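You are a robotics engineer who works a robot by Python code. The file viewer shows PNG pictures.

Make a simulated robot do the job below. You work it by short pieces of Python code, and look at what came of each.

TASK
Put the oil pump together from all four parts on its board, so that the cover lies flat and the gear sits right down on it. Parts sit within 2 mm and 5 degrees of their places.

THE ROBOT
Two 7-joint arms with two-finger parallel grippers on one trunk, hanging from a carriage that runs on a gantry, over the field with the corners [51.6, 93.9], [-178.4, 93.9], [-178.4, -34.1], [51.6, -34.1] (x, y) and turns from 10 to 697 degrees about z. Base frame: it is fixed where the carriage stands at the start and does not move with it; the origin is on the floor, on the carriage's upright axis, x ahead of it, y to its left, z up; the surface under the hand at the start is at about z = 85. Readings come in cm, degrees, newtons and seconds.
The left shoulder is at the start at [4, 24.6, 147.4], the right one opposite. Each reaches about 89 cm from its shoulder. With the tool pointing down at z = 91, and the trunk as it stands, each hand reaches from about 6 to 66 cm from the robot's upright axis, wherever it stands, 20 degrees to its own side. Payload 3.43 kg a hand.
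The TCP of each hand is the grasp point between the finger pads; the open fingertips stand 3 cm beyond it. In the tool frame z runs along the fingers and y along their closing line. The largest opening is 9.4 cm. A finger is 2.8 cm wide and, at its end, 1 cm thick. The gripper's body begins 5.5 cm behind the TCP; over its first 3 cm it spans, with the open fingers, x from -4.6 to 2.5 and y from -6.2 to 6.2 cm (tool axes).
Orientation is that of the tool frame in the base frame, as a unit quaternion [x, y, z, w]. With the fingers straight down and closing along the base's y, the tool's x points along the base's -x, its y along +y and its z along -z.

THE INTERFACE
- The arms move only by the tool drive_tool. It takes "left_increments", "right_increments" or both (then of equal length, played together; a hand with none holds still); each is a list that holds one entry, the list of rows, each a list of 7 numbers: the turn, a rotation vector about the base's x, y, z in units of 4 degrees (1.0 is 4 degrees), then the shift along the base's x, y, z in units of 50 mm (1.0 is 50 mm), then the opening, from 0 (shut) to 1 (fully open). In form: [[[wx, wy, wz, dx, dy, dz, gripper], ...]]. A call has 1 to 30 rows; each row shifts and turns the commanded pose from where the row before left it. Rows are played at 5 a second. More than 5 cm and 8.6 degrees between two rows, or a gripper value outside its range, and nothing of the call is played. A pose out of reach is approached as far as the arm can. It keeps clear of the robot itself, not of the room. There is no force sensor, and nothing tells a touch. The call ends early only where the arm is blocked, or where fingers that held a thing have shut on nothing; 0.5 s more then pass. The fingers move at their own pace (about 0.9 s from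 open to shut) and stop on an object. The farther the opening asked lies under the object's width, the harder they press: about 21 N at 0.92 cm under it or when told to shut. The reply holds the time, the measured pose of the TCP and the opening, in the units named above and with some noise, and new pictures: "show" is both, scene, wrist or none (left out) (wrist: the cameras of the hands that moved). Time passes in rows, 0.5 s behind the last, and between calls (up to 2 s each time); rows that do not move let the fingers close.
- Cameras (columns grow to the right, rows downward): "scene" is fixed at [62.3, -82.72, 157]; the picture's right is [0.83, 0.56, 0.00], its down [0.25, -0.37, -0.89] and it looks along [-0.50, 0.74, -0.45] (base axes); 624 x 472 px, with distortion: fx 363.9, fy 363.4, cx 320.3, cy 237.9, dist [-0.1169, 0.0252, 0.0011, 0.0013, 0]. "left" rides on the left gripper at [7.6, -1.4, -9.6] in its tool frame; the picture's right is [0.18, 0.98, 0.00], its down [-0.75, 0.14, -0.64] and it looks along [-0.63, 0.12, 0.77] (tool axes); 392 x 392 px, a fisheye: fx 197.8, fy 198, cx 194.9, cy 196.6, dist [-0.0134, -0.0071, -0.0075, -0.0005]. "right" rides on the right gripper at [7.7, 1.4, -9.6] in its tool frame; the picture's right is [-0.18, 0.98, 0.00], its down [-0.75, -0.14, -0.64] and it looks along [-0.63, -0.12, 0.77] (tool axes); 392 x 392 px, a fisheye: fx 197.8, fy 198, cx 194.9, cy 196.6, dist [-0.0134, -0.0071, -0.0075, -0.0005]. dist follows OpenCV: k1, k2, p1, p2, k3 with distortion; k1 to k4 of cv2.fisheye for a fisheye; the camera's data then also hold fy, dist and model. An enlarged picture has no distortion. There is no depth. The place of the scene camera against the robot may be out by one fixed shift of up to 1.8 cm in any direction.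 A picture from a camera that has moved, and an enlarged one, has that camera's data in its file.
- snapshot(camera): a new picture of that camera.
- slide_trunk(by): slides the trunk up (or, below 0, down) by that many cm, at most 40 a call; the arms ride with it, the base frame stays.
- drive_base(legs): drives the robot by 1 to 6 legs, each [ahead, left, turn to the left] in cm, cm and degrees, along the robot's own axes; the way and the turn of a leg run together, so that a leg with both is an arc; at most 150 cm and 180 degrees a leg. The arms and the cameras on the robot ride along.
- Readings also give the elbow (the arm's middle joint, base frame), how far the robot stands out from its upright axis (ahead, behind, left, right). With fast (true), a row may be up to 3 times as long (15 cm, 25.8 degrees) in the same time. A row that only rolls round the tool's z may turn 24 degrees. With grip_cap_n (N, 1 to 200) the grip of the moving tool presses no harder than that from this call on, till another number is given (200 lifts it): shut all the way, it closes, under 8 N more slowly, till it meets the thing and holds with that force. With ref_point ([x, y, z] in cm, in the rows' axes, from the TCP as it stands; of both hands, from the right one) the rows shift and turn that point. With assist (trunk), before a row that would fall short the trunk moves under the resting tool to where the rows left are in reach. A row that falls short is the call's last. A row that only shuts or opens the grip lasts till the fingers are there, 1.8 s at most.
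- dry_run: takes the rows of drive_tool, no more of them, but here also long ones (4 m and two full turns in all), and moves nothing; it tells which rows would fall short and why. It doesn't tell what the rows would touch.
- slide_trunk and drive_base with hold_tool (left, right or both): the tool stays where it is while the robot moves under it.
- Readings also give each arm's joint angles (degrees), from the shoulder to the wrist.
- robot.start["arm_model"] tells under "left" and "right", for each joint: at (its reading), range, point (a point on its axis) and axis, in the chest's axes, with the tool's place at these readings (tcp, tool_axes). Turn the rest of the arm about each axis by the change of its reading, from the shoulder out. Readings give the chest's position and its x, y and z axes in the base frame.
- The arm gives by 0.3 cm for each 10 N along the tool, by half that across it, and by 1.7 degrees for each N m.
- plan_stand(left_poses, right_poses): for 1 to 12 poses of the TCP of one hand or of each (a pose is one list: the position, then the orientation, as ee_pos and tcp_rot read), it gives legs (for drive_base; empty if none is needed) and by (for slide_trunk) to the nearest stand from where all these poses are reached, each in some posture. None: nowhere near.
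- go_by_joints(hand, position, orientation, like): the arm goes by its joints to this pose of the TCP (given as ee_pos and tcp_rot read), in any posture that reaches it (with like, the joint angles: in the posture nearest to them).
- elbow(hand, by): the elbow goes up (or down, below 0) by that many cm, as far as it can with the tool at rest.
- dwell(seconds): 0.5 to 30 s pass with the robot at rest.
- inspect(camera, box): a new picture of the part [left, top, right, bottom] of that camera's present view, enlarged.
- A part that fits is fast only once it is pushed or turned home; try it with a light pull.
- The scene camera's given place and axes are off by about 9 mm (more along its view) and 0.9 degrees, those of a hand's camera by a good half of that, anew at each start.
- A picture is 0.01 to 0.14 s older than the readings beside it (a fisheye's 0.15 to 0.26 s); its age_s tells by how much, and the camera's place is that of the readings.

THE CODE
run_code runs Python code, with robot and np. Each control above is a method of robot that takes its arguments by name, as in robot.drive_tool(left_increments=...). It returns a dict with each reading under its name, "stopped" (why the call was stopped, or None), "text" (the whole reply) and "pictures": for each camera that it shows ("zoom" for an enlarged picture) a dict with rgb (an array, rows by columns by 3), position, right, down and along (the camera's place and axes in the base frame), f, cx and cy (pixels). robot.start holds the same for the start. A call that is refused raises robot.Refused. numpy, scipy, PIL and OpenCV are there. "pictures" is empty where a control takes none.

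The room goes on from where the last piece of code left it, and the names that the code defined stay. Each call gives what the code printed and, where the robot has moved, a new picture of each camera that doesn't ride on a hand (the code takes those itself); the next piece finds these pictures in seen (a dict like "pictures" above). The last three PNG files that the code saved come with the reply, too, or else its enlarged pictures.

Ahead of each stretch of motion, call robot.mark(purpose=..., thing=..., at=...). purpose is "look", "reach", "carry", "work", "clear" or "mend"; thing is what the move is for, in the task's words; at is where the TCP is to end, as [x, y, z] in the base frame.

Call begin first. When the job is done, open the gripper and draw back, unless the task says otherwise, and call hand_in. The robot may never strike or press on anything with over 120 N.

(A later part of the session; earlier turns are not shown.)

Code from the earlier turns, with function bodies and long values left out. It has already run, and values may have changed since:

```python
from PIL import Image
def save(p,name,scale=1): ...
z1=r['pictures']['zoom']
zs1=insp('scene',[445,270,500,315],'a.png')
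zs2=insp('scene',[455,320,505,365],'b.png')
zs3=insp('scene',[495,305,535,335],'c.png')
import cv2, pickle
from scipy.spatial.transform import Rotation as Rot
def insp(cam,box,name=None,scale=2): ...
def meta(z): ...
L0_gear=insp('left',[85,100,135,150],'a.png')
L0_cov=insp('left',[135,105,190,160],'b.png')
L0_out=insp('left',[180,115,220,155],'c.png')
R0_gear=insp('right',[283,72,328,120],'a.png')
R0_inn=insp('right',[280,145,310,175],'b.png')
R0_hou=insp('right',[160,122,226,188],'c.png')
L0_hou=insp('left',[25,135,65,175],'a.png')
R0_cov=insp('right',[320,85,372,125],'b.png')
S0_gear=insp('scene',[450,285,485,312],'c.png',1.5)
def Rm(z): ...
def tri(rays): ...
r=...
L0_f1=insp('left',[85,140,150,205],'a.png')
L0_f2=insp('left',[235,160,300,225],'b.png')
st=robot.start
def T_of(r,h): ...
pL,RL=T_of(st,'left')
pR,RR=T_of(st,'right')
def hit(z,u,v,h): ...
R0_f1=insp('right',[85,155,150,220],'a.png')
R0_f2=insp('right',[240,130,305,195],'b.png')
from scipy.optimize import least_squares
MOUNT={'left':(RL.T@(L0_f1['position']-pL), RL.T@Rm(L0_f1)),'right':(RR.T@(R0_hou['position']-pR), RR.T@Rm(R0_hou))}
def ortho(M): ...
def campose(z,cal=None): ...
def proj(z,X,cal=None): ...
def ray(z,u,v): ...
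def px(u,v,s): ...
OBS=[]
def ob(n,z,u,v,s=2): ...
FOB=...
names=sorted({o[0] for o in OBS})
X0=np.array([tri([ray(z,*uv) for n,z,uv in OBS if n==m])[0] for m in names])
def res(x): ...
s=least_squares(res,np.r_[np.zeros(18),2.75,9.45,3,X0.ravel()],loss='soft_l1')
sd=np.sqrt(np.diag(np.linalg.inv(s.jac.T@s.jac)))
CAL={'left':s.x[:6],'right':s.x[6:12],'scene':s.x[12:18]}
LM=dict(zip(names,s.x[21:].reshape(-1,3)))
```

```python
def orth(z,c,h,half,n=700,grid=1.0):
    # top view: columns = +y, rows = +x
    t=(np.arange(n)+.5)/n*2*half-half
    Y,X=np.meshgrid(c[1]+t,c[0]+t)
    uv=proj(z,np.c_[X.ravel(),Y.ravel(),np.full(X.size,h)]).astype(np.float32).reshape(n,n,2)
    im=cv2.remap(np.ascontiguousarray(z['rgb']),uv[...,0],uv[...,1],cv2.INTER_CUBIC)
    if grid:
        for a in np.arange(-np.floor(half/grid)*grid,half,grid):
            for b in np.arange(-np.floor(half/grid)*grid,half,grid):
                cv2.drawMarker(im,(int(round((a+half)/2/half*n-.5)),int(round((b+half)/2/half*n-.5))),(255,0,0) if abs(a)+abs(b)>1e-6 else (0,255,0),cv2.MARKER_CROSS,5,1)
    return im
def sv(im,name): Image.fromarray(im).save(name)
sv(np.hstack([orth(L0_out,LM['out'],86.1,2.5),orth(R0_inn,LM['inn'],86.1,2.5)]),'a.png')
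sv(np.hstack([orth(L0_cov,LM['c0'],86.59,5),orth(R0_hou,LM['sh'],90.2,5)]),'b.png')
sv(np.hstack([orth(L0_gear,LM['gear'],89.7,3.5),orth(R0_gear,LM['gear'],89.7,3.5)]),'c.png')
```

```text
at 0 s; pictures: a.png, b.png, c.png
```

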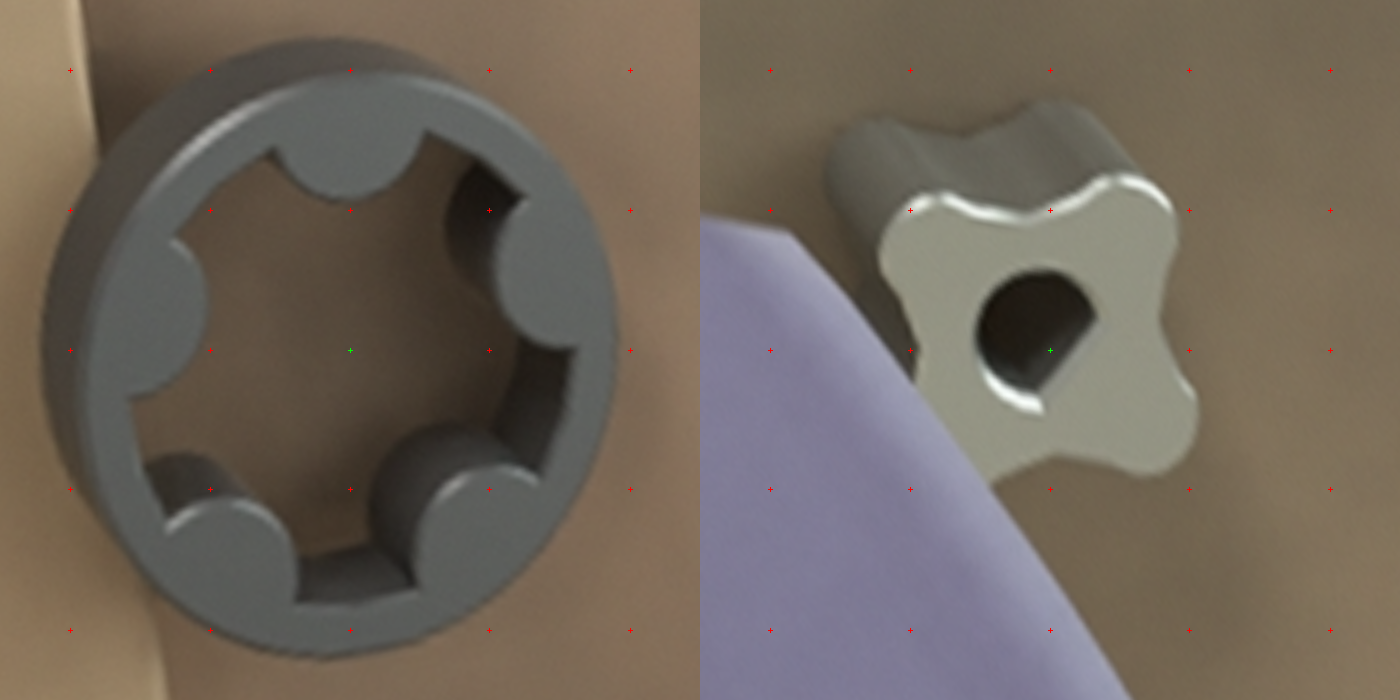

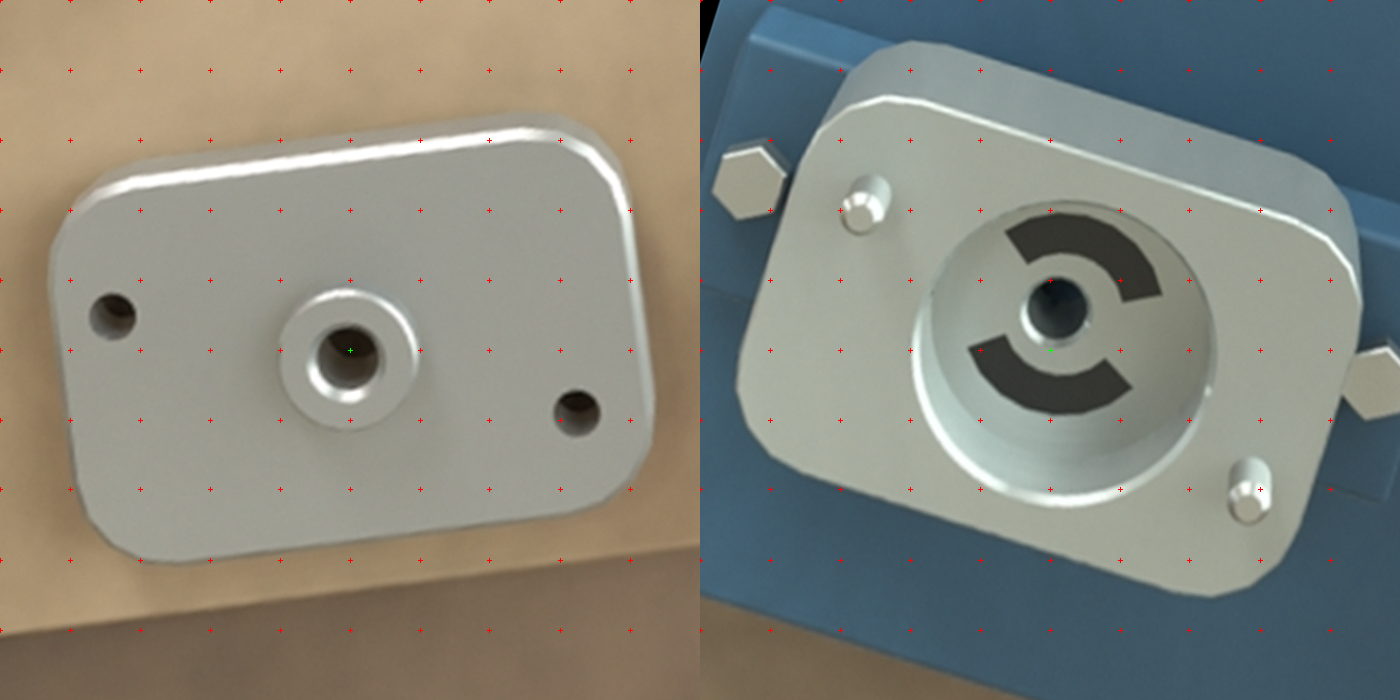

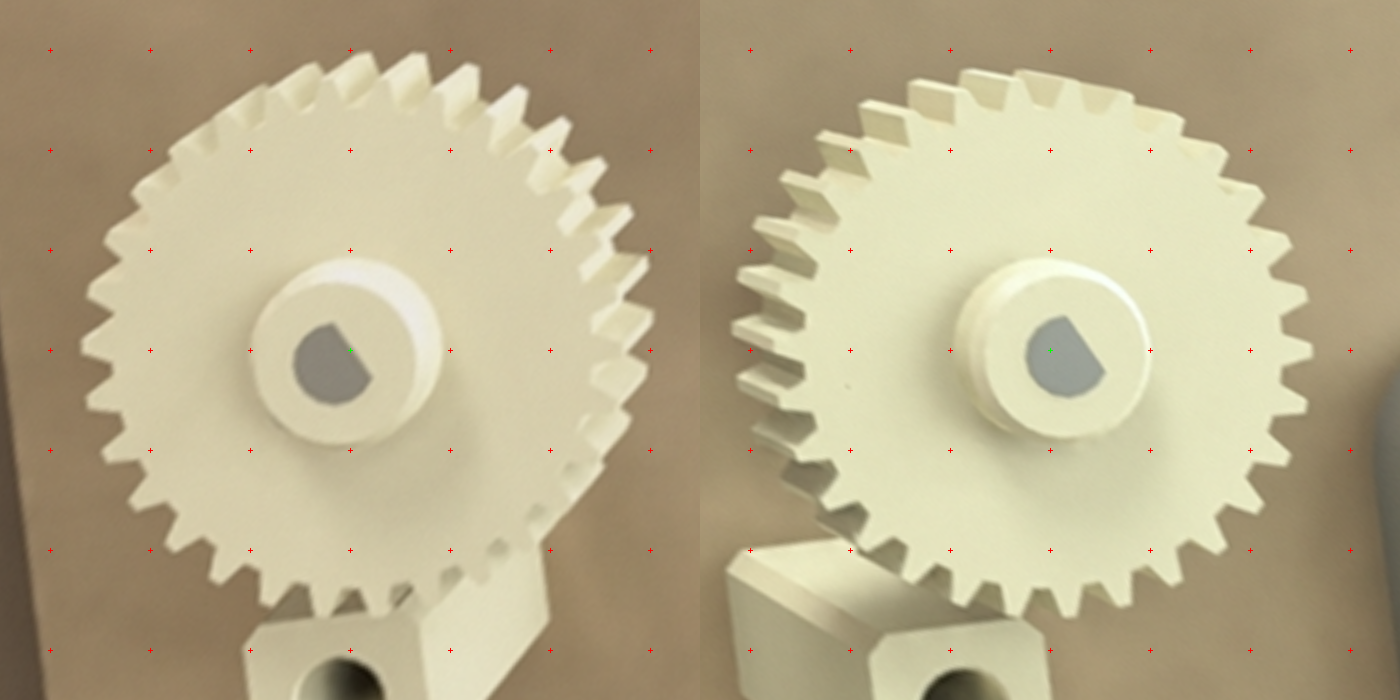

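```python
lib=r'''
from scipy.ndimage import map_coordinates, gaussian_filter
def circ(r,z,c=(0,0),n=72,a0=0,a1=360):
    a=np.radians(a0+(np.arange(n)+.5)/n*(a1-a0))
    return np.c_[c[0]+r*np.cos(a),c[1]+r*np.sin(a),np.full(n,z),-np.sin(a),np.cos(a),np.zeros(n)]
def seg(a,b,n=10):
    a=np.array(a,float);b=np.array(b,float);t=((np.arange(n)+.5)/n)[:,None]
    return np.c_[a+t*(b-a),np.tile((b-a)/np.linalg.norm(b-a),(n,1))]
def poseR(q): return Rot.from_rotvec(np.radians([q[3],q[4],0])).as_matrix()@Rot.from_euler('z',q[5],degrees=True).as_matrix()
def toW(q,P): return P[:,:3]@poseR(q).T+q[:3]
def toL(q,P): return (P-q[:3])@poseR(q)
# origin of each part: centre of its top face
def ring_curves(s):
    C={'top':circ(s['R']-s['ch'],0),'top2':circ(s['R'],-s['ch']),'bot':circ(s['R'],-s['H']+s['chb'])}
    al=np.degrees(np.arccos((s['Rr']**2+s['Rc']**2-s['rl']**2)/(2*s['Rr']*s['Rc'])))
    C['lobe']=np.vstack([circ(s['rl'],0,(s['Rc']*np.cos(np.radians(72*k)),s['Rc']*np.sin(np.radians(72*k))),14,72*k+110,72*k+250) for k in range(5)])
    C['root']=np.vstack([circ(s['Rr'],0,(0,0),8,72*k+al+2,72*k+72-al-2) for k in range(5)])
    C['lobeb']=C['lobe']-[0,0,s['H'],0,0,0]; C['rootb']=C['root']-[0,0,s['H'],0,0,0]
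    return C
def ring_in(s,P,m=0.01):
    r=np.hypot(P[...,0],P[...,1]); a=(np.arctan2(P[...,1],P[...,0])+np.pi/5)%(2*np.pi/5)-np.pi/5
    dl=np.hypot(r*np.cos(a)-s['Rc'],r*np.sin(a))
    return (P[...,2]<-m)&(P[...,2]>-s['H']+m)&(r<s['R']-m)&(r-s['R']+s['ch']<-P[...,2]-m)&((r>s['Rr']+m)|(dl<s['rl']-m))
MODEL={'ring':(ring_curves,ring_in)}
def hand_in(hd,P,m=0.08):
    p,R,w=hd; Q=(P-p)@R; ay=np.abs(Q[...,1]); ax=np.abs(Q[...,0])
    f=(ax<1.4+m)&(Q[...,2]<3+m)&(Q[...,2]>-6)&(ay>w/2-m)&(ay<w/2+m+np.where(Q[...,2]>0.9,1.0,1.6))
    rib=(ax<1.4+m)&(ax>1.0)&(Q[...,2]<0.5)&(Q[...,2]>-6)&(ay>w/2-.25-m)&(ay<w/2+.5)
    b=(Q[...,2]<-5.2)&(Q[...,2]>-16)&(Q[...,0]>-4.6)&(Q[...,0]<2.5)&(ay<6.2)
    return f|b|rib
TS=np.r_[np.arange(0.03,1,0.03),np.arange(1,6,0.08),np.arange(6,45,0.25)]
def visible(z,W,occ):
    p,_=campose(z); d=p-W; L=np.linalg.norm(d,axis=1); d/=L[:,None]
    S=W[:,None,:]+d[:,None,:]*np.minimum(TS[None,:],L[:,None])[...,None]
    ok=np.ones(len(W),bool)
    for n,q in occ.items(): ok&=~MODEL[n][1](SH[n],toL(q,S)).any(1)
    for hd in z.get('hands',{}).values(): ok&=~hand_in(hd,S).any(1)
    return ok
def find_edges(z,W,Wt,win,thr=2.0):
    if '_g' not in z: z['_g']=gaussian_filter(z['rgb'].astype(float),(0.6,0.6,0))
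    uv=proj(z,W); t=proj(z,W+0.01*Wt)-uv; t/=np.linalg.norm(t,axis=1)[:,None]+1e-12; nn=np.c_[-t[:,1],t[:,0]]
    ss=np.arange(-win-1,win+1.01,0.25); prof=0
    for o in(-1,0,1):
        Q=uv[:,None,:]+nn[:,None,:]*ss[None,:,None]+o*t[:,None,:]
        prof=prof+np.stack([map_coordinates(z['_g'][...,c],[Q[...,1],Q[...,0]],order=1,mode='nearest') for c in range(3)],-1)/3
    g=np.linalg.norm(prof[:,4:]-prof[:,:-4],axis=2)/np.sqrt(3); s2=ss[2:-2]
    pk=np.zeros_like(g,bool); pk[:,1:-1]=(g[:,1:-1]>=g[:,:-2])&(g[:,1:-1]>g[:,2:])
    sc=np.where(pk&(g>thr),np.sqrt(g)*np.exp(-.5*(s2/(0.7*win))**2),0); k=sc.argmax(1); i=np.arange(len(k)); ok=sc[i,k]>0
    k=np.clip(k,2,len(s2)-3); a,b,c=g[i,k-2],g[i,k],g[i,k+2]; off=s2[k]+np.clip(.5*.5*(a-c)/np.minimum(a-2*b+c,-1e-6),-.3,.3)
    H,Wd=z['rgb'].shape[:2]; ok&=(uv[:,0]>win+2)&(uv[:,0]<Wd-win-3)&(uv[:,1]>win+2)&(uv[:,1]<H-win-3)
    return uv+nn*off[:,None],nn,ok
def allpts(n,s,use=None):
    C=MODEL[n][0](s); return np.vstack([v for k,v in C.items() if use is None or k in use])
def fit(n,q,views,free=range(6),shape=(),use=None,wins=(6,4,2.5,2,2),occ={},quiet=False,thr=2.0):
    q=np.array(q,float); free=list(free); s=dict(SH[n])
    for win in wins:
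        P=allpts(n,s,use); W=toW(q,P); Wt=P[:,3:]@poseR(q).T; M=[]
        old=SH[n]; SH[n]=s
        for z in views:
            e,nn,ok=find_edges(z,W,Wt,win,thr); ok&=visible(z,W,{**occ,n:q}); M.append((z,e[ok],nn[ok],ok))
        SH[n]=old
        def un(x):
            q2=q.copy(); q2[free]=x[:len(free)]; s2=dict(s); s2.update(zip(shape,x[len(free):])); return q2,s2
        def r(x):
            q2,s2=un(x); W=toW(q2,allpts(n,s2,use) if shape else P)
            return np.concatenate([((proj(z,W[ok])-e)*nn).sum(1) for z,e,nn,ok in M]+[0.3*(x-x0)])
        x0=np.r_[q[free],[s[k] for k in shape]]
        so=least_squares(r,x0,loss='cauchy',f_scale=max(.5,win/4)); q,s=un(so.x)
    if not quiet: print(n,'pose',q,{k:round(float(s[k]),3) for k in shape},'n',[int(m[3].sum()) for m in M],'med',round(float(np.median(abs(so.fun))),2))
    return q,s
def overlay(z,objs,use=None,scale=2,occ={}):
    im=cv2.resize(np.ascontiguousarray(z['rgb']),None,fx=scale,fy=scale,interpolation=cv2.INTER_CUBIC)
    for (n,q),col in zip(objs.items(),[(255,0,0),(0,200,0),(0,80,255),(255,0,255)]):
        W=toW(q,allpts(n,SH[n],use)); ok=visible(z,W,{**occ,**objs})
        for u,v in (proj(z,W[ok])+.5)*scale-.5: cv2.circle(im,(int(u*16),int(v*16)),14,col,-1,cv2.LINE_AA,4)
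    return im
def hs(ims):
    H=max(i.shape[0] for i in ims); return np.hstack([np.pad(i,((0,H-i.shape[0]),(0,0),(0,0))) for i in ims])
def rawpx(cam,X):
    p=dict(robot.snapshot(camera=cam)['pictures'][cam]); p['cam']=cam
    c,R=campose(p); Y=(np.atleast_2d(X)-c)@R
    if cam=='scene':
        uv,_=cv2.projectPoints(Y,np.zeros(3),np.zeros(3),np.array([[363.9,0,320.3],[0,363.4,237.9],[0,0,1]]),np.array([-0.1169,0.0252,0.0011,0.0013,0]))
    else:
        uv,_=cv2.fisheye.projectPoints(Y[None],np.zeros(3),np.zeros(3),np.array([[197.8,0,194.9],[0,198,196.6],[0,0,1]]),np.array([-0.0134,-0.0071,-0.0075,-0.0005]))
    return uv.reshape(-1,2)
def look(cam,c,rad,name=None,dz=(0,0)):
    X=np.vstack([circ(rad,c[2]+d,c[:2],16)[:,:3] for d in dz]); uv=rawpx(cam,X)
    W,H=(624,472) if cam=='scene' else (392,392)
    lo=np.maximum(np.floor(uv.min(0)),0); hi=np.minimum(np.ceil(uv.max(0)),[W,H])
    z=insp(cam,[*lo,*hi],name); z['hands']={h:(*T_of(LAST,h),LAST[h+'_width']) for h in('left','right')}; z['t']=LAST['time_s']
    return z
'''
exec(lib)
LAST=st
SH={'ring':dict(R=2.07,H=1.2,ch=0.05,chb=0.05,Rr=1.72,Rc=1.68,rl=0.58)}
S0_out=look('scene',LM['out'],3,dz=(0,-1)); R0_out=look('right',LM['out'],2.6,dz=(.5,-1))
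q,s_=fit('ring',[47.45,37.1,86.5,-14,-2,180],[L0_out,R0_out,S0_out],use=['top2','lobe','root'],wins=(12,10,8,6,4,3))
q,s_=fit('ring',q,[L0_out,R0_out,S0_out],shape=['R','H','Rr','Rc','rl'],use=['top2','lobe','root','bot','lobeb','rootb'],wins=(5,4,3,2))
SH['ring']=s_; Q={'ring':q}
sv(hs([overlay(z,Q) for z in (L0_out,R0_out)]),'a.png'); sv(overlay(S0_out,Q),'b.png')
```

```text
ring pose [ 47.531  37.161  86.238 -16.646  -3.085 178.614] {} n [179, 143, 151] med 0.99
ring pose [ 47.523  37.155  86.213 -15.269  -2.908 180.172] {'R': 2.018, 'H': 1.144, 'Rr': 1.67, 'Rc': 1.76, 'rl': 0.591} n [241, 206, 170] med 0.42
at 0 s; pictures: a.png, b.png
```

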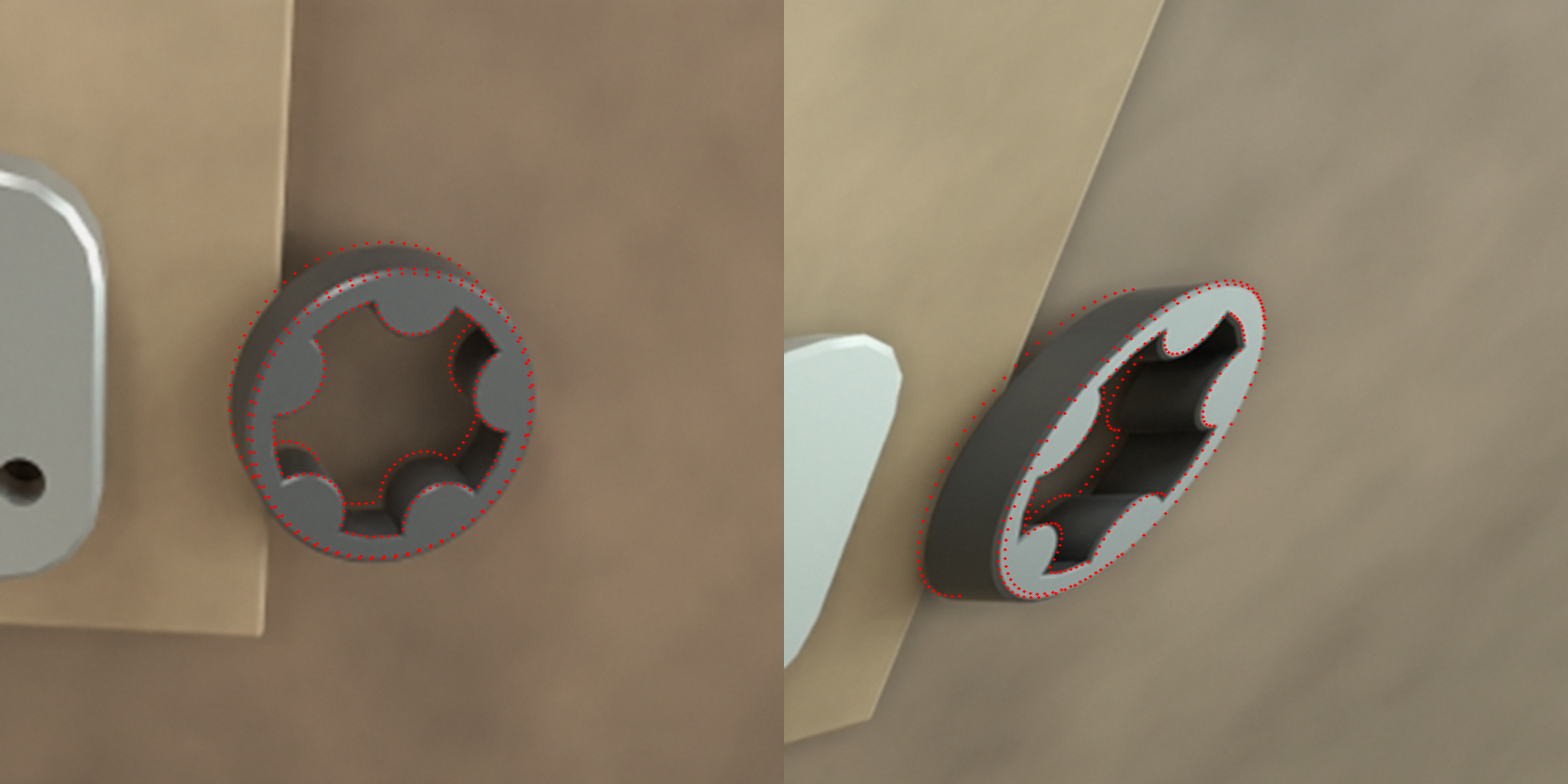

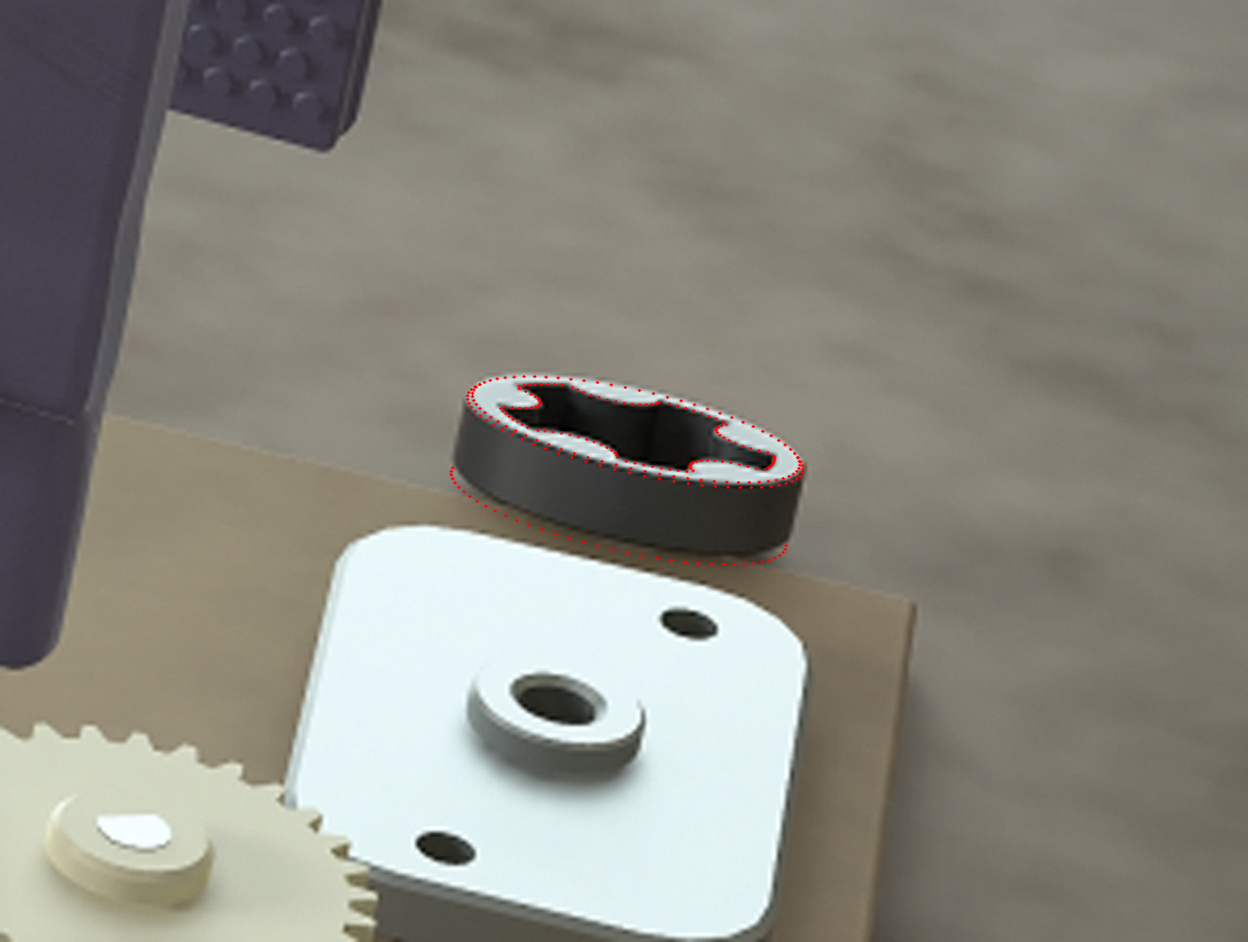

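```python
lib2=r'''
def rrect_sides(s,z,inset):
    a=s['a']-inset;b=s['b']-inset;r=s['rc']+.1-inset;cx=s['cx'];cy=s['cy']
    return np.vstack([seg((cx-a+r,cy+b,z),(cx+a-r,cy+b,z),24),seg((cx-a+r,cy-b,z),(cx+a-r,cy-b,z),24),seg((cx+a,cy-b+r,z),(cx+a,cy+b-r,z),14),seg((cx-a,cy-b+r,z),(cx-a,cy+b-r,z),14)])
def rrect_d(s,P):
    dx=np.abs(P[...,0]-s['cx'])-s['a']+s['rc'];dy=np.abs(P[...,1]-s['cy'])-s['b']+s['rc']
    return np.hypot(np.maximum(dx,0),np.maximum(dy,0))+np.minimum(np.maximum(dx,dy),0)-s['rc']
def hou_curves(s):
    pc=(s['e'],s['ey']); D=[(s['d1x'],s['d1y']),(s['d2x'],s['d2y'])]
    C={'side':rrect_sides(s,0,s['ch']),'side2':rrect_sides(s,-s['ch'],0),'pock':circ(s['Rp']+s['chp'],0,pc),'pock2':circ(s['Rp'],-s['chp'],pc),'floor':circ(s['Rp'],-s['D'],pc,48),
       'hole':circ(s['rh']+s['chh'],-s['D'],n=24),'hole2':circ(s['rh'],-s['D']-s['chh'],n=24),
       'dow':np.vstack([circ(s['rdt'],s['hd'],d,14) for d in D]),'dow2':np.vstack([circ(s['rd'],s['hd']-s['chd'],d,14) for d in D])}
    K=[]
    for sg in(1,-1):
        a0,a1=sg*s['ka0'],sg*s['ka1']
        for r in(s['kr0'],s['kr1']): K.append(circ(r,-s['D'],(s['kx'],0),14,a0+sg*4,a1-sg*4))
        for a in np.radians([a0,a1]): K.append(seg(*[(s['kx']+r*np.cos(a),r*np.sin(a),-s['D']) for r in(s['kr0']+.06,s['kr1']-.06)],6))
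    C['kid']=np.vstack(K); return C
def hou_in(s,P,m=0.01):
    z=P[...,2]; d=rrect_d(s,P); rp=np.hypot(P[...,0]-s['e'],P[...,1]-s['ey']); r=np.hypot(P[...,0],P[...,1])
    b=(z<-m)&(z>-2.2)&(d<-m)&(d+s['ch']<-z-m)&~((z>-s['D']-m)&(rp<s['Rp']+m+np.maximum(0,z+s['chp'])))&~(r<s['rh']+m+np.maximum(0,z+s['D']+s['chh']))
    for x,y in[(s['d1x'],s['d1y']),(s['d2x'],s['d2y'])]:
        b|=(z>-m)&(z<s['hd']-m)&(np.hypot(P[...,0]-x,P[...,1]-y)<np.minimum(s['rd'],s['rdt']+(s['hd']-z)/s['chd']*(s['rd']-s['rdt']))-m)
    return b
def cov_curves(s):
    D=[(s['d1x'],s['d1y']),(s['d2x'],s['d2y'])]
    return {'side':rrect_sides(s,0,s['ch']),'side2':rrect_sides(s,-s['ch'],0),'sideb':rrect_sides(s,-s['H'],0),'dh':np.vstack([circ(s['rd'],0,d,24) for d in D]),'dhb':np.vstack([circ(s['rd'],-s['H']+s['chd'],d,24) for d in D]),
      'boss':circ(s['rb']-s['chb'],s['hb'],n=40),'boss2':circ(s['rb'],s['hb']-s['chb'],n=40),'hole':circ(s['rh']+s['chh'],s['hb'],n=30),'hole2':circ(s['rh'],s['hb']-s['chh'],n=30)}
def cov_in(s,P,m=0.01):
    z=P[...,2]; d=rrect_d(s,P); r=np.hypot(P[...,0],P[...,1])
    b=((z<-m)&(z>-s['H']+m)&(d<-m)&(d+s['ch']<-z-m))|((z>-2*m)&(z<s['hb']-m)&(r<s['rb']-m-np.maximum(0,z-s['hb']+s['chb'])))
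    b&=r>s['rh']+m+np.maximum(0,z-s['hb']+s['chh'])
    for x,y in[(s['d1x'],s['d1y']),(s['d2x'],s['d2y'])]: b&=np.hypot(P[...,0]-x,P[...,1]-y)>s['rd']+m
    return b
def inn_r(s,a): return s['r0']+s['r1']*np.cos(4*a)+s['r2']*np.cos(8*a)+s['r3']*np.cos(12*a)
def inn_prof(s,z,inset,n=96):
    a=(np.arange(n)+.5)/n*2*np.pi; f=lambda a:np.c_[inn_r(s,a)*np.cos(a),inn_r(s,a)*np.sin(a)]
    t=f(a+1e-3)-f(a-1e-3); t/=np.linalg.norm(t,axis=1)[:,None]
    return np.c_[f(a)+inset*np.c_[-t[:,1],t[:,0]],np.full(n,z),t,np.zeros(n)]
def Dsh(r,fl,z,n=24,ang=0):
    al=np.degrees(np.arccos(fl/r)); h=np.sqrt(r*r-fl*fl)*.9
    P=np.vstack([circ(r,z,(0,0),n,al+5,355-al),seg((fl,-h,z),(fl,h,z),n//2)]); R=Rot.from_euler('z',ang,degrees=True).as_matrix()
    return np.c_[P[:,:3]@R.T,P[:,3:]@R.T]
def inn_curves(s):
    return {'top':inn_prof(s,0,s['ch']),'top2':inn_prof(s,-s['ch'],0),'bot':inn_prof(s,-s['H']+s['chb'],0),'D':Dsh(s['rh']+s['chh'],s['fl']+s['chh'],0,ang=s['da']),'D2':Dsh(s['rh'],s['fl'],-s['chh'],ang=s['da'])}
def inn_in(s,P,m=0.012):
    z=P[...,2]; r=np.hypot(P[...,0],P[...,1]); a=np.arctan2(P[...,1],P[...,0]); c=m+np.maximum(0,z+s['chh'])
    return (z<-m)&(z>-s['H']+m)&(r<inn_r(s,a)-m-np.maximum(0,z+s['ch']))&~((r<s['rh']+c)&(r*np.cos(a-np.radians(s['da']))<s['fl']+c))
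def gear_prof(s,z):
    N=int(s['N']); a=np.radians(s['ph']+360/N*np.arange(N)); out=[]
    base=np.vstack([seg((s['Rr'],-s['wr'],z),(s['Rt'],-s['wt'],z),4)[1:3],seg((s['Rt'],-s['wt'],z),(s['Rt'],s['wt'],z),1),seg((s['Rt'],s['wt'],z),(s['Rr'],s['wr'],z),4)[1:3]])
    c,sn=np.cos(a)[:,None],np.sin(a)[:,None]; b=base.T
    return np.stack([c*b[0]-sn*b[1],sn*b[0]+c*b[1],0*c+b[2],c*b[3]-sn*b[4],sn*b[3]+c*b[4],0*c+b[5]],-1).reshape(-1,6)
def gear_curves(s):
    return {'teeth':gear_prof(s,0),'teethb':gear_prof(s,-s['H']),'hub':circ(s['rb']-s['chb'],s['hb'],n=36),'hub2':circ(s['rb'],s['hb']-s['chb'],n=36),'D':Dsh(s['rs'],s['fl'],s['hb'],32),'tip':Dsh(s['rs'],s['fl'],-s['L']+s['cht'],24)}
def gear_in(s,P,m=0.015):
    z=P[...,2]; r=np.hypot(P[...,0],P[...,1]); p=2*np.pi/s['N']; a=(np.arctan2(P[...,1],P[...,0])-np.radians(s['ph'])+p/2)%p-p/2
    x=r*np.cos(a); y=np.abs(r*np.sin(a))
    disc=(z<-m)&(z>-s['H']+m)&((r<s['Rr']-m)|((x<s['Rt']-m)&(y<s['wt']+(s['Rt']-x)/(s['Rt']-s['Rr'])*(s['wr']-s['wt'])-m)))
    return disc|((z>-2*m)&(z<s['hb']-m)&(r<s['rb']-m-np.maximum(0,z-s['hb']+s['chb'])))|((z<0)&(z>-s['L']+s['cht']+m)&(r<s['rs']-m)&(P[...,0]<s['fl']-m))
MODEL.update(hou=(hou_curves,hou_in),cov=(cov_curves,cov_in),inn=(inn_curves,inn_in),gear=(gear_curves,gear_in))
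'''
exec(lib2)
SH['ring']['H']=1.0
Q['ring'],SH['ring']=fit('ring',Q['ring'],[L0_out,R0_out,S0_out],shape=['R','H','Rr','Rc','rl','ch'],wins=(3,2,2))
SH['hou']=dict(a=4.2,b=2.9,rc=1.2,cx=0,cy=0,ch=0.05,e=0.25,ey=0,Rp=2.08,chp=0.1,D=1.05,rh=0.43,chh=0.08,d1x=-3.13,d1y=1.3,d2x=3.29,d2y=-0.87,rdt=0.17,rd=0.3,hd=0.65,chd=0.13,kr0=0.85,kr1=1.45,ka0=30,ka1=140,kx=0)
SH['cov']=dict(a=4.2,b=2.9,rc=1.2,cx=0,cy=0,ch=0.1,H=0.8,rh=0.43,chh=0.1,d1x=-3.13,d1y=1.3,d2x=3.29,d2y=-0.87,rd=0.34,chd=0.05,rb=1.0,chb=0.06,hb=0.4)
SH['inn']=dict(r0=1.12,r1=0.25,r2=0,r3=0,ch=0.05,chb=0.05,H=1.0,rh=0.44,fl=0.27,chh=0.08,da=0)
SH['gear']=dict(N=30,ph=0,Rr=2.3,Rt=2.62,wr=0.17,wt=0.06,H=0.8,rb=0.9,chb=0.08,hb=0.3,rs=0.4,fl=0.23,L=4.0,cht=0.1)
S0_hou=look('scene',LM['sh'],5,dz=(1.5,0)); S0_inn=look('scene',LM['inn'],3); S0_cov=look('scene',LM['c0'],5)
q,_=fit('hou',[54.914,-1.52,90.15,0,0,72.5],[R0_hou,L0_hou,S0_hou],free=[0,1,2,5],use=['side2','pock','kid'],wins=(8,6,4))
Q['hou'],SH['hou']=fit('hou',q,[R0_hou,L0_hou,S0_hou],free=[0,1,2,5],shape=['a','b','e','Rp','D','kr0','kr1','ka0','ka1','kx','hd'],wins=(6,4,3,2,2))
q,_=fit('cov',[48.245,29.034,86.59,0,0,277],[L0_cov,R0_cov,S0_cov],free=[0,1,2,5],use=['side2','dh','hole'],wins=(6,4,3))
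Q['cov'],SH['cov']=fit('cov',q,[L0_cov,R0_cov,S0_cov],free=[0,1,2,5],shape=['a','b','H','rd','d1x','d1y','d2x','d2y','hb','rb','rh'],wins=(4,3,2,2))
q,_=fit('inn',[61.0,18.95,85.75,0,0,53],[R0_inn],free=[0,1,5],use=['top2','D'],wins=(12,8,6,4,3))
Q['inn'],SH['inn']=fit('inn',q,[R0_inn],free=[0,1,5],shape=['r0','r1','r2','r3'],wins=(4,3,2))
best=[]
for ph in range(0,12,3):
    SH['gear']['ph']=ph
    best.append(fit('gear',[45.3,18.8,89.7,0,0,124],[L0_gear,R0_gear],free=[0,1,2,5],shape=['ph','Rt','Rr'],use=['teeth','D'],wins=(4,3,2,2)))
sv(hs([overlay(z,{'hou':Q['hou']}) for z in (R0_hou,L0_hou)]),'a.png'); sv(hs([overlay(L0_cov,{'cov':Q['cov']}),overlay(R0_inn,{'inn':Q['inn']})]),'b.png')
```

```text
ring pose [ 47.535  37.155  86.214 -15.126  -2.762 180.102] {'R': 2.03, 'H': 1.015, 'Rr': 1.673, 'Rc': 1.771, 'rl': 0.592, 'ch': 0.051} n [330, 292, 257] med 0.47
hou pose [54.928 -1.541 90.146  0.     0.    73.648] {} n [228, 214, 160] med 0.76
hou pose [54.929 -1.523 90.141  0.     0.    72.302] {'a': 4.212, 'b': 2.818, 'e': 0.222, 'Rp': 2.09, 'D': 0.989, 'kr0': 0.893, 'kr1': 1.492, 'ka0': 28.847, 'ka1': 143.069, 'kx': 0.08, 'hd': 0.716} n [482, 464, 415] med 0.29
cov pose [ 48.244  29.02   86.591   0.      0.    276.916] {} n [148, 154, 108] med 0.68
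cov pose [ 48.239  29.028  86.588   0.      0.    277.231] {'a': 4.186, 'b': 2.781, 'H': 0.857, 'rd': 0.328, 'd1x': -3.107, 'd1y': 1.316, 'd2x': 3.298, 'd2y': -0.889, 'hb': 0.402, 'rb': 0.993, 'rh': 0.443} n [390, 364, 318] med 0.34
inn pose [61.228 19.137 85.75   0.     0.    51.151] {} n [112] med 0.39
inn pose [61.231 19.141 85.75   0.     0.    51.249] {'r0': 1.118, 'r1': 0.245, 'r2': 0.008, 'r3': -0.014} n [260] med 0.26
gear pose [ 45.299  18.771  89.616   0.      0.    124.527] {'ph': 1.093, 'Rt': 2.706, 'Rr': 2.404} n [190, 186] med 0.32
gear pose [ 45.3    18.771  89.615   0.      0.    110.532] {'ph': 15.091, 'Rt': 2.706, 'Rr': 2.404} n [190, 182] med 0.29
gear pose [ 45.294  18.772  89.734   0.      0.    125.274] {'ph': 5.405, 'Rt': 2.524, 'Rr': 2.248} n [110, 117] med 0.33
gear pose [ 45.291  18.77   89.736   0.      0.    125.257] {'ph': 7.385, 'Rt': 2.573, 'Rr': 2.163} n [109, 105] med 0.34
at 0 s; pictures: a.png, b.png
```

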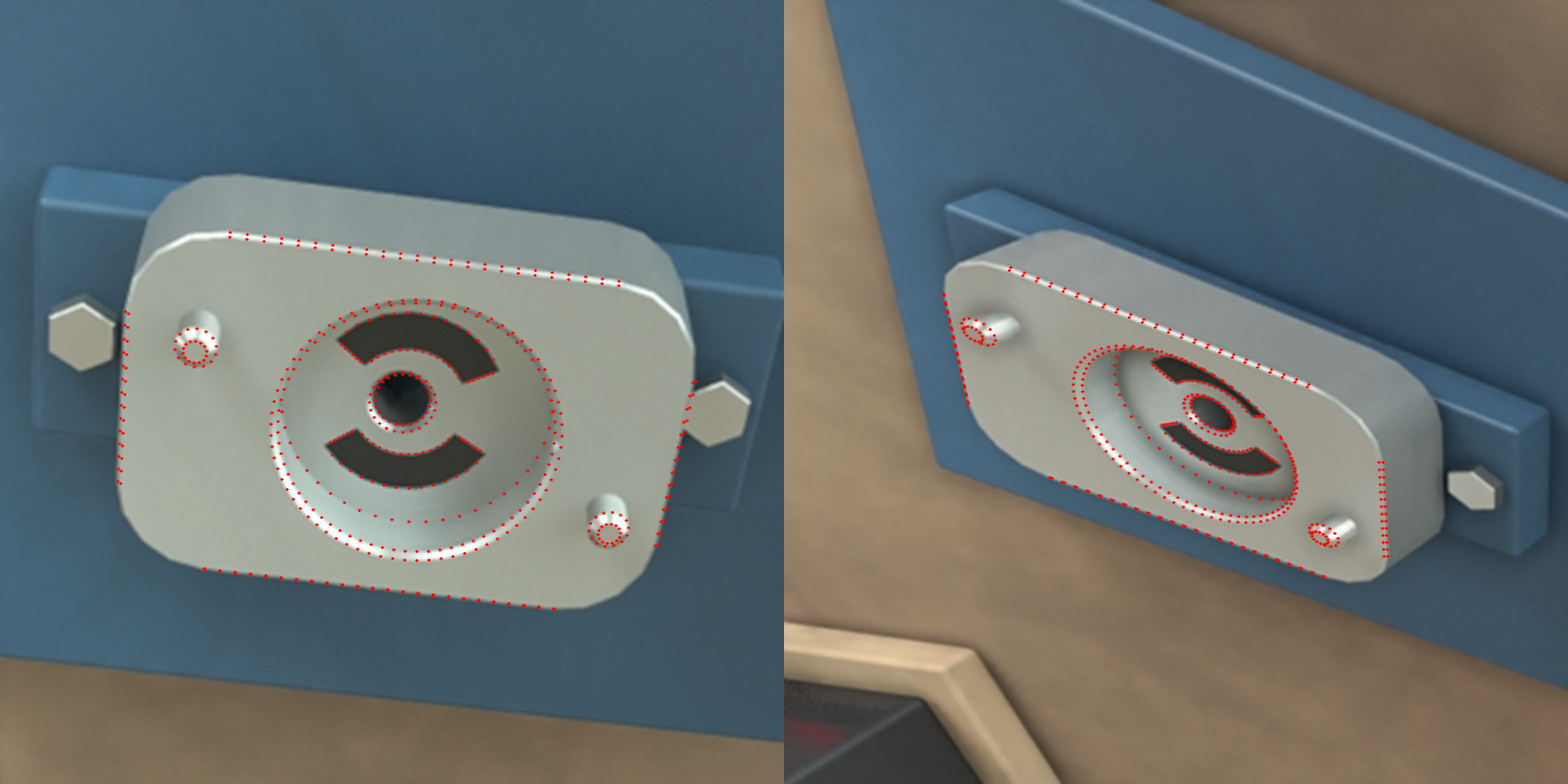

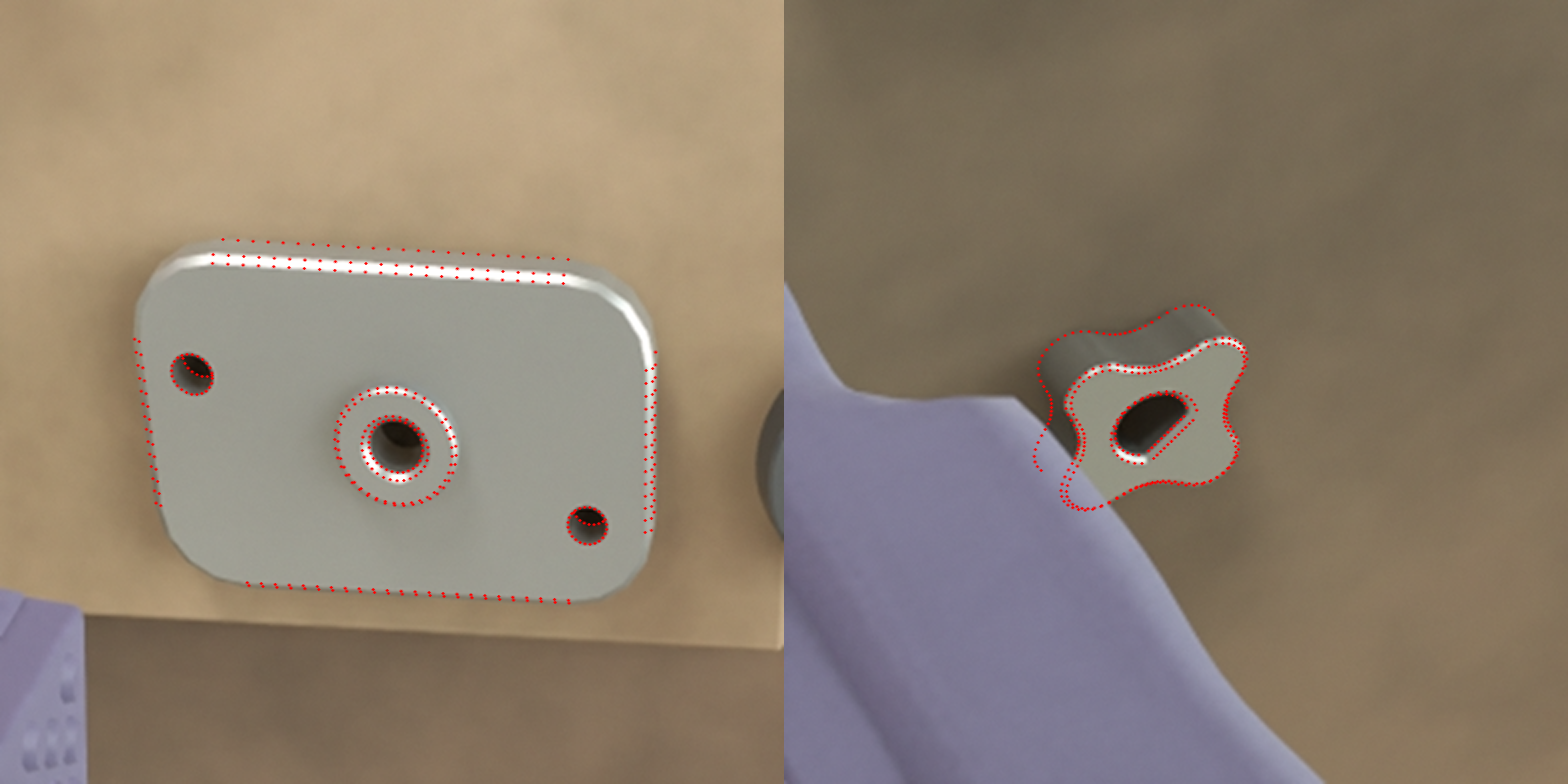

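```python
Q['gear'],SH['gear']=best[0]
lib3=r'''
def Rd(yaw,tilt=(0,0)): return Rot.from_rotvec(np.radians([*tilt,0])).as_matrix()@Rot.from_euler('z',yaw,degrees=True).as_matrix()@np.diag([-1.,1,-1])
def pose7(p,R): return [float(v) for v in np.r_[p,Rot.from_matrix(R).as_quat()]]
def q_of(p,R):
    n=R[:,2]; ax=np.cross([0,0,1],n); an=np.arcsin(min(1,np.linalg.norm(ax))); rv=ax/(np.linalg.norm(ax)+1e-12)*an
    Rz=Rot.from_rotvec(rv).as_matrix().T@R
    return np.r_[p,np.degrees(rv[:2]),np.degrees(np.arctan2(Rz[1,0],Rz[0,0]))]
def hq(r,h='left'):
    p,R=T_of(r,h); return q_of(p,R@np.diag([-1.,1,-1]))
from scipy.interpolate import PchipInterpolator
def path(ws,step=2.5,turn=7.0,ease=True,nmin=1):
    # ws: waypoints [x,y,z,tiltx,tilty,yaw,opening cm]; one smooth path through them
    ws=np.array(ws,float); d=np.diff(ws,axis=0)
    c=np.maximum(np.maximum(np.linalg.norm(d[:,:3],axis=1)/step,np.linalg.norm(d[:,3:6],axis=1)/turn),1e-3); s=np.r_[0,np.cumsum(c)]
    n=max(nmin,int(np.ceil(s[-1]*(1.2 if ease else 1)))); t=np.linspace(0,1,n+1)
    if ease and n>3:
        v=np.minimum(1,np.minimum(np.arange(1,n+1),np.arange(n,0,-1))/max(1.5,n/6)); t=np.r_[0,np.cumsum(v)]/v.sum()
    return PchipInterpolator(s,ws)(t*s[-1])
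def rows_of(P):
    out=[]
    for a,b in zip(P[:-1],P[1:]):
        w=Rot.from_matrix(poseR(b)@poseR(a).T).as_rotvec(degrees=True)/4
        out.append([float(v) for v in (*w,*((b[:3]-a[:3])/5),np.clip(b[6]/9.42,0,1))])
    return out
def rep(r):
    print('stopped',r['stopped'],'t',r['time_s'])
    for h in('left','right'): print(h,hq(r,h),'w',r[h+'_width'],r[h+'_joint angles'])
    print('chest',r['chest position'])
def play(P,h='left',**kw):
    global LAST
    rows=rows_of(P)
    for i in range(0,len(rows),30):
        LAST=robot.drive_tool(**{h+'_increments':[rows[i:i+30]]},**kw)
        if LAST['stopped']: print(LAST['text']); break
    CMD[h]=np.array(P[-1],float); rep(LAST); return LAST
'''
exec(lib3)
def grasp_pose(q,yaw,depth):
    n=poseR(q)[:,2]; return np.r_[q[:3]+n*(3-depth),q[3],q[4],yaw]
G=[grasp_pose(Q['ring'],-80,.5),[55,-1.3,92.7,0,0,-61],grasp_pose(Q['inn'],-84,.5),[55,-1.5,92.7,0,0,-84],grasp_pose(Q['cov'],-173,.6),[55,-1.5,93.4,0,0,-17.7],grasp_pose(Q['gear'],-11,.7),[55,-1.5,100,0,0,-84]]
print(np.array(G))
r=robot.plan_stand(left_poses=[pose7(g[:3],Rd(g[5],g[3:5])) for g in G]); print(r['text'])
CMD={'left':np.r_[hq(st),9.42],'right':np.r_[hq(st,'right'),9.42]}
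print(CMD)
n=poseR(Q['ring'])[:,2]
W=[CMD['left'],np.r_[G[0][:3]+5*n,G[0][3:],5.5],np.r_[G[0],5.5],np.r_[G[0][:3]+[0,0,9],0,0,-80,4]]
for g in G[1:]:
    g=np.array(g,float); W+= [np.r_[g[:2],99,g[3:],5],np.r_[g,5],np.r_[g[:2],99,g[3:],5]]
r=robot.dry_run(left_increments=[rows_of(np.array(W))]); print(r['text'])
# right hand parking pose
az=np.radians(232); f=-np.array([np.cos(az),np.sin(az),0]); tl=np.cross(f,[0,0,1])*25
Rp=Rd(52+10,tl[:2]); camp=Q['hou'][:3]-28*f+[0,0,17]; pp=camp-Rp@MOUNT['right'][0]; PARK=np.r_[pp,tl[:2],62,9.42]; print(PARK,Rp[:,2])
r=robot.dry_run(right_increments=[rows_of(path([CMD['right'],PARK]))]); print(r['text'])
```

```text
[[  47.416   37.807   88.624  -15.126   -2.762  -80.   ]
 [  55.      -1.3     92.7      0.       0.     -61.   ]
 [  61.231   19.141   88.25     0.       0.     -84.   ]
 [  55.      -1.5     92.7      0.       0.     -84.   ]
 [  48.239   29.028   88.988    0.       0.    -173.   ]
 [  55.      -1.5     93.4      0.       0.     -17.7  ]
 [  45.299   18.771   91.916    0.       0.     -11.   ]
 [  55.      -1.5    100.       0.       0.     -84.   ]]
legs: [[0.0, 0.0, -15.0]]
by: -20.0
{'left': array([ 40.46,  34.96, 114.66,   0.  ,   0.  ,   0.  ,   9.42]), 'right': array([ 46.28 ,  -0.01 , 110.53 ,   0.115,  -0.114,   0.115,   9.42 ])}
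left hand would fall short: row 4, 5, 6, 10, 11, 12, 13, 14, 15, 16, 17, 18, 19, 20, 21, 22, 23, 24 (row 4: the arm would meet the other arm; short by 6.1 cm and 3.0 degrees; the last pose is in reach with the trunk moved by -10.0 cm; with assist the robot looks for a place from which the rows are in reach)
[ 44.544 -15.052 101.793  19.7   -15.392  62.      9.42 ] [ 0.26   0.333 -0.906]
right hand would fall short: row 2, 3, 4, 5, 6, 7, 8, 9, 10, 11, 12 (row 2: the arm would meet the robot's body; short by 0.7 cm and 3.0 degrees; another posture of the arm reaches the last pose; with assist the robot looks for a place from which the rows are in reach)
at 0 s; pictures: scene
```

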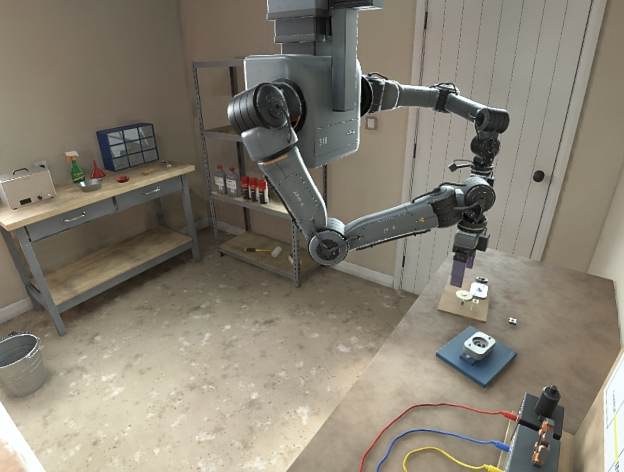

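```python
AM=st['arm_model']
def fk(h,j,chest):
    m=AM[h]; R=np.eye(3); t=np.zeros(3); pts=[]
    for a,a0,p,ax in zip(j,m['at'],m['point'],m['axis']):
        p=np.array(p); pts.append(R@p+t+chest); Ri=Rot.from_rotvec(np.radians(a-a0)*np.array(ax)/np.linalg.norm(ax)).as_matrix()
        t=t+R@(p-Ri@p); R=R@Ri
    return R@m['tcp']+t+chest, R@ortho(np.array(m['tool_axes']).T), np.array(pts)
def ik(h,g,chest,j0,wm=0.002):
    rg=np.array(AM[h]['range']); Rg=Rd(g[5],g[3:5])
    def r(j):
        p,R,_=fk(h,j,chest); return np.r_[p-g[:3],Rot.from_matrix(R@Rg.T).as_rotvec(degrees=True)*.3,wm*(j-j0),0.1*((j-rg.mean(1))/(rg[:,1]-rg[:,0])*2)**5]
    s=least_squares(r,np.clip(j0,rg[:,0]+1,rg[:,1]-1),bounds=(rg[:,0],rg[:,1])); return s.x,np.linalg.norm(s.fun[:6])
for dz in(-10,-15,-20):
    ch=np.array([0,0,147.5+dz]); j=np.array(st['left_joint angles']); print('dz',dz)
    for g in G:
        j,e=ik('left',np.array(g,float),ch,j); print(np.round(j),round(e,2),np.round(fk('left',j,ch)[2][3]))
for tgt in ([46,-20,110.5,0,0,0],[46,-20,118,0,0,0],[44,-18,116,15,-15,30],[44.5,-15,117,19.7,-15.4,62],[46,-22,105,0,0,0],[44,-18,116,0,-20,0]):
    r=robot.dry_run(right_increments=[rows_of(path([CMD['right'],np.r_[tgt,9.42]]))]); print(tgt,r['text'])
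```

```text
dz -10
[  72.   58. -107.   82.  -48.    8.   34.] 0.0 [ 23.  52. 130.]
[  77.   -6. -107.   45.  -70.    2.   82.] 0.0 [ 36.  18. 129.]
[  76.    8. -119.   38.  -60.   14.   43.] 0.0 [ 37.  27. 128.]
[  79.   -7. -112.   46.  -67.    6.   63.] 0.0 [ 36.  18. 130.]
[  87.   38. -128.   87.  -50.   -0.  -33.] 0.0 [ 32.  44. 134.]
[ 74.  -6. -96.  43. -75.  -8. 120.] 0.0 [ 36.  18. 128.]
[  74.   36. -101.   94.  -70.  -15.  136.] 0.0 [ 32.  42. 129.]
[  91.   -4. -116.   59.  -67.   14.   72.] 0.0 [ 38.  19. 137.]
dz -15
[  76.   62. -104.   88.  -55.    7.   35.] 0.0 [ 22.  53. 127.]
[  83.   -3. -107.   54.  -73.    4.   88.] 0.0 [ 37.  20. 128.]
[  83.   13. -118.   49.  -62.   13.   47.] 0.0 [ 37.  30. 127.]
[  86.   -5. -113.   55.  -69.   10.   68.] 0.0 [ 37.  19. 129.]
[  94.   41. -128.   93.  -54.    1.  -31.] 0.0 [ 31.  45. 132.]
[  82.   -3. -102.   52.  -76.    0.  129.] 0.0 [ 37.  20. 127.]
[  84.   36. -108.  100.  -70.   -8.  142.] 0.0 [ 33.  42. 129.]
[  99.   -4. -120.   65.  -66.   20.   77.] 0.0 [ 37.  20. 136.]
dz -20
[  81.   65. -101.   92.  -62.    7.   37.] 0.0 [ 21.  54. 124.]
[  90.   -2. -108.   60.  -75.    9.   92.] 0.0 [ 38.  21. 126.]
[  90.   16. -120.   57.  -64.   15.   51.] 0.0 [ 37.  31. 126.]
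[  93.   -3. -115.   62.  -69.   14.   73.] 0.0 [ 38.  20. 128.]
[ 101.   43. -129.   98.  -58.    4.  -29.] 0.0 [ 30.  46. 131.]
[  89.   -2. -105.   59.  -76.    7.  134.] 0.0 [ 38.  20. 126.]
[  94.   37. -112.  105.  -70.   -2.  147.] 0.0 [ 33.  43. 128.]
[ 107.   -4. -122.   69.  -64.   27.   80.] 0.0 [ 37.  20. 136.]
[46, -20, 110.5, 0, 0, 0] right hand would fall short: row 1, 2, 3, 4, 5, 6, 7, 8, 9, 10 (row 1: joint 6 at its end (1 is at the shoulder); short by 0.5 cm and 0.0 degrees; another posture of the arm reaches the last pose; with assist the robot looks for a place from which the rows are in reach)
[46, -20, 118, 0, 0, 0] right hand would fall short: row 1, 2, 3, 4, 5, 6, 7, 8, 9, 10, 11 (row 1: joint 6 at its end (1 is at the shoulder); short by 0.9 cm and 0.0 degrees; another posture of the arm reaches the last pose; with assist the robot looks for a place from which the rows are in reach)
[44, -18, 116, 15, -15, 30] right hand would fall short: row 2, 3, 4, 5, 6, 7, 8, 9, 10 (row 2: the arm would meet the robot's body; short by 1.0 cm and 2.0 degrees; another posture of the arm reaches the last pose; with assist the robot looks for a place from which the rows are in reach)
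[44.5, -15, 117, 19.7, -15.4, 62] right hand would fall short: row 2, 3, 4, 5, 6, 7, 8, 9, 10, 11, 12 (row 2: the arm would meet the robot's body; short by 1.2 cm and 5.0 degrees; another posture of the arm reaches the last pose; with assist the robot looks for a place from which the rows are in reach)
[46, -22, 105, 0, 0, 0] right hand would fall short: row 4, 6, 8, 9, 10, 11 (row 4: the arm would meet the robot's body; short by 2.1 cm and 0.0 degrees; another posture of the arm reaches the last pose; with assist the robot looks for a place from which the rows are in reach)
[44, -18, 116, 0, -20, 0] right hand would fall short: row 8, 10 (row 8: the arm would meet the robot's body; short by 1.8 cm and 2.0 degrees; another posture of the arm reaches the last pose; with assist the robot looks for a place from which the rows are in reach)
at 0 s; pictures: scene
```

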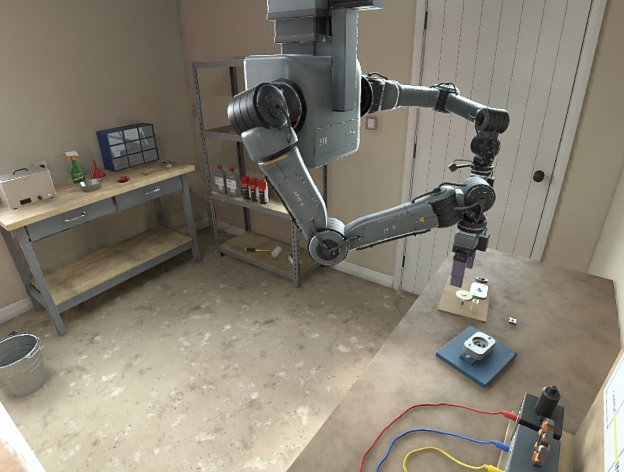

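```python
ch=np.array([0,0,147.5]); g=PARK.copy(); g[2]+=14
j0=np.array(st['right_joint angles'])
for seed in (j0,[30,15,-40,110,0,-90,0],[50,30,-60,120,-30,-70,0],[60,45,-80,115,-60,-40,-20]):
    j,e=ik('right',g,ch,np.array(seed,float)); print(np.round(j),round(e,3),np.round(fk('right',j,ch)[2][[3,5]]).tolist())
    print('   way',[np.round(fk('right',j0+t*(j-j0),ch)[0]).tolist() for t in(.25,.5,.75)])
```

```text
[   3.  -16.   -0.  124.   11. -112.  -73.] 0.004 [[9.0, -15.0, 115.0], [40.0, -21.0, 133.0]]
   way [[47.0, -2.0, 113.0], [47.0, -6.0, 114.0], [46.0, -10.0, 115.0]]
[   3.  -12.   -3.  124.   18. -112.  -75.] 0.004 [[9.0, -17.0, 115.0], [40.0, -21.0, 133.0]]
   way [[46.0, -2.0, 112.0], [46.0, -6.0, 114.0], [46.0, -10.0, 115.0]]
[ 60.  51. -67. 120. -72. -21.  86.] 0.003 [[25.0, -49.0, 137.0], [40.0, -21.0, 133.0]]
   way [[56.0, -2.0, 118.0], [58.0, -1.0, 122.0], [53.0, -4.0, 120.0]]
[ 64.  52. -73. 120. -69. -20.  86.] 0.003 [[25.0, -50.0, 138.0], [40.0, -21.0, 133.0]]
   way [[56.0, -1.0, 118.0], [58.0, 0.0, 123.0], [53.0, -3.0, 120.0]]
at 0 s; pictures: none, as the robot has not moved
```

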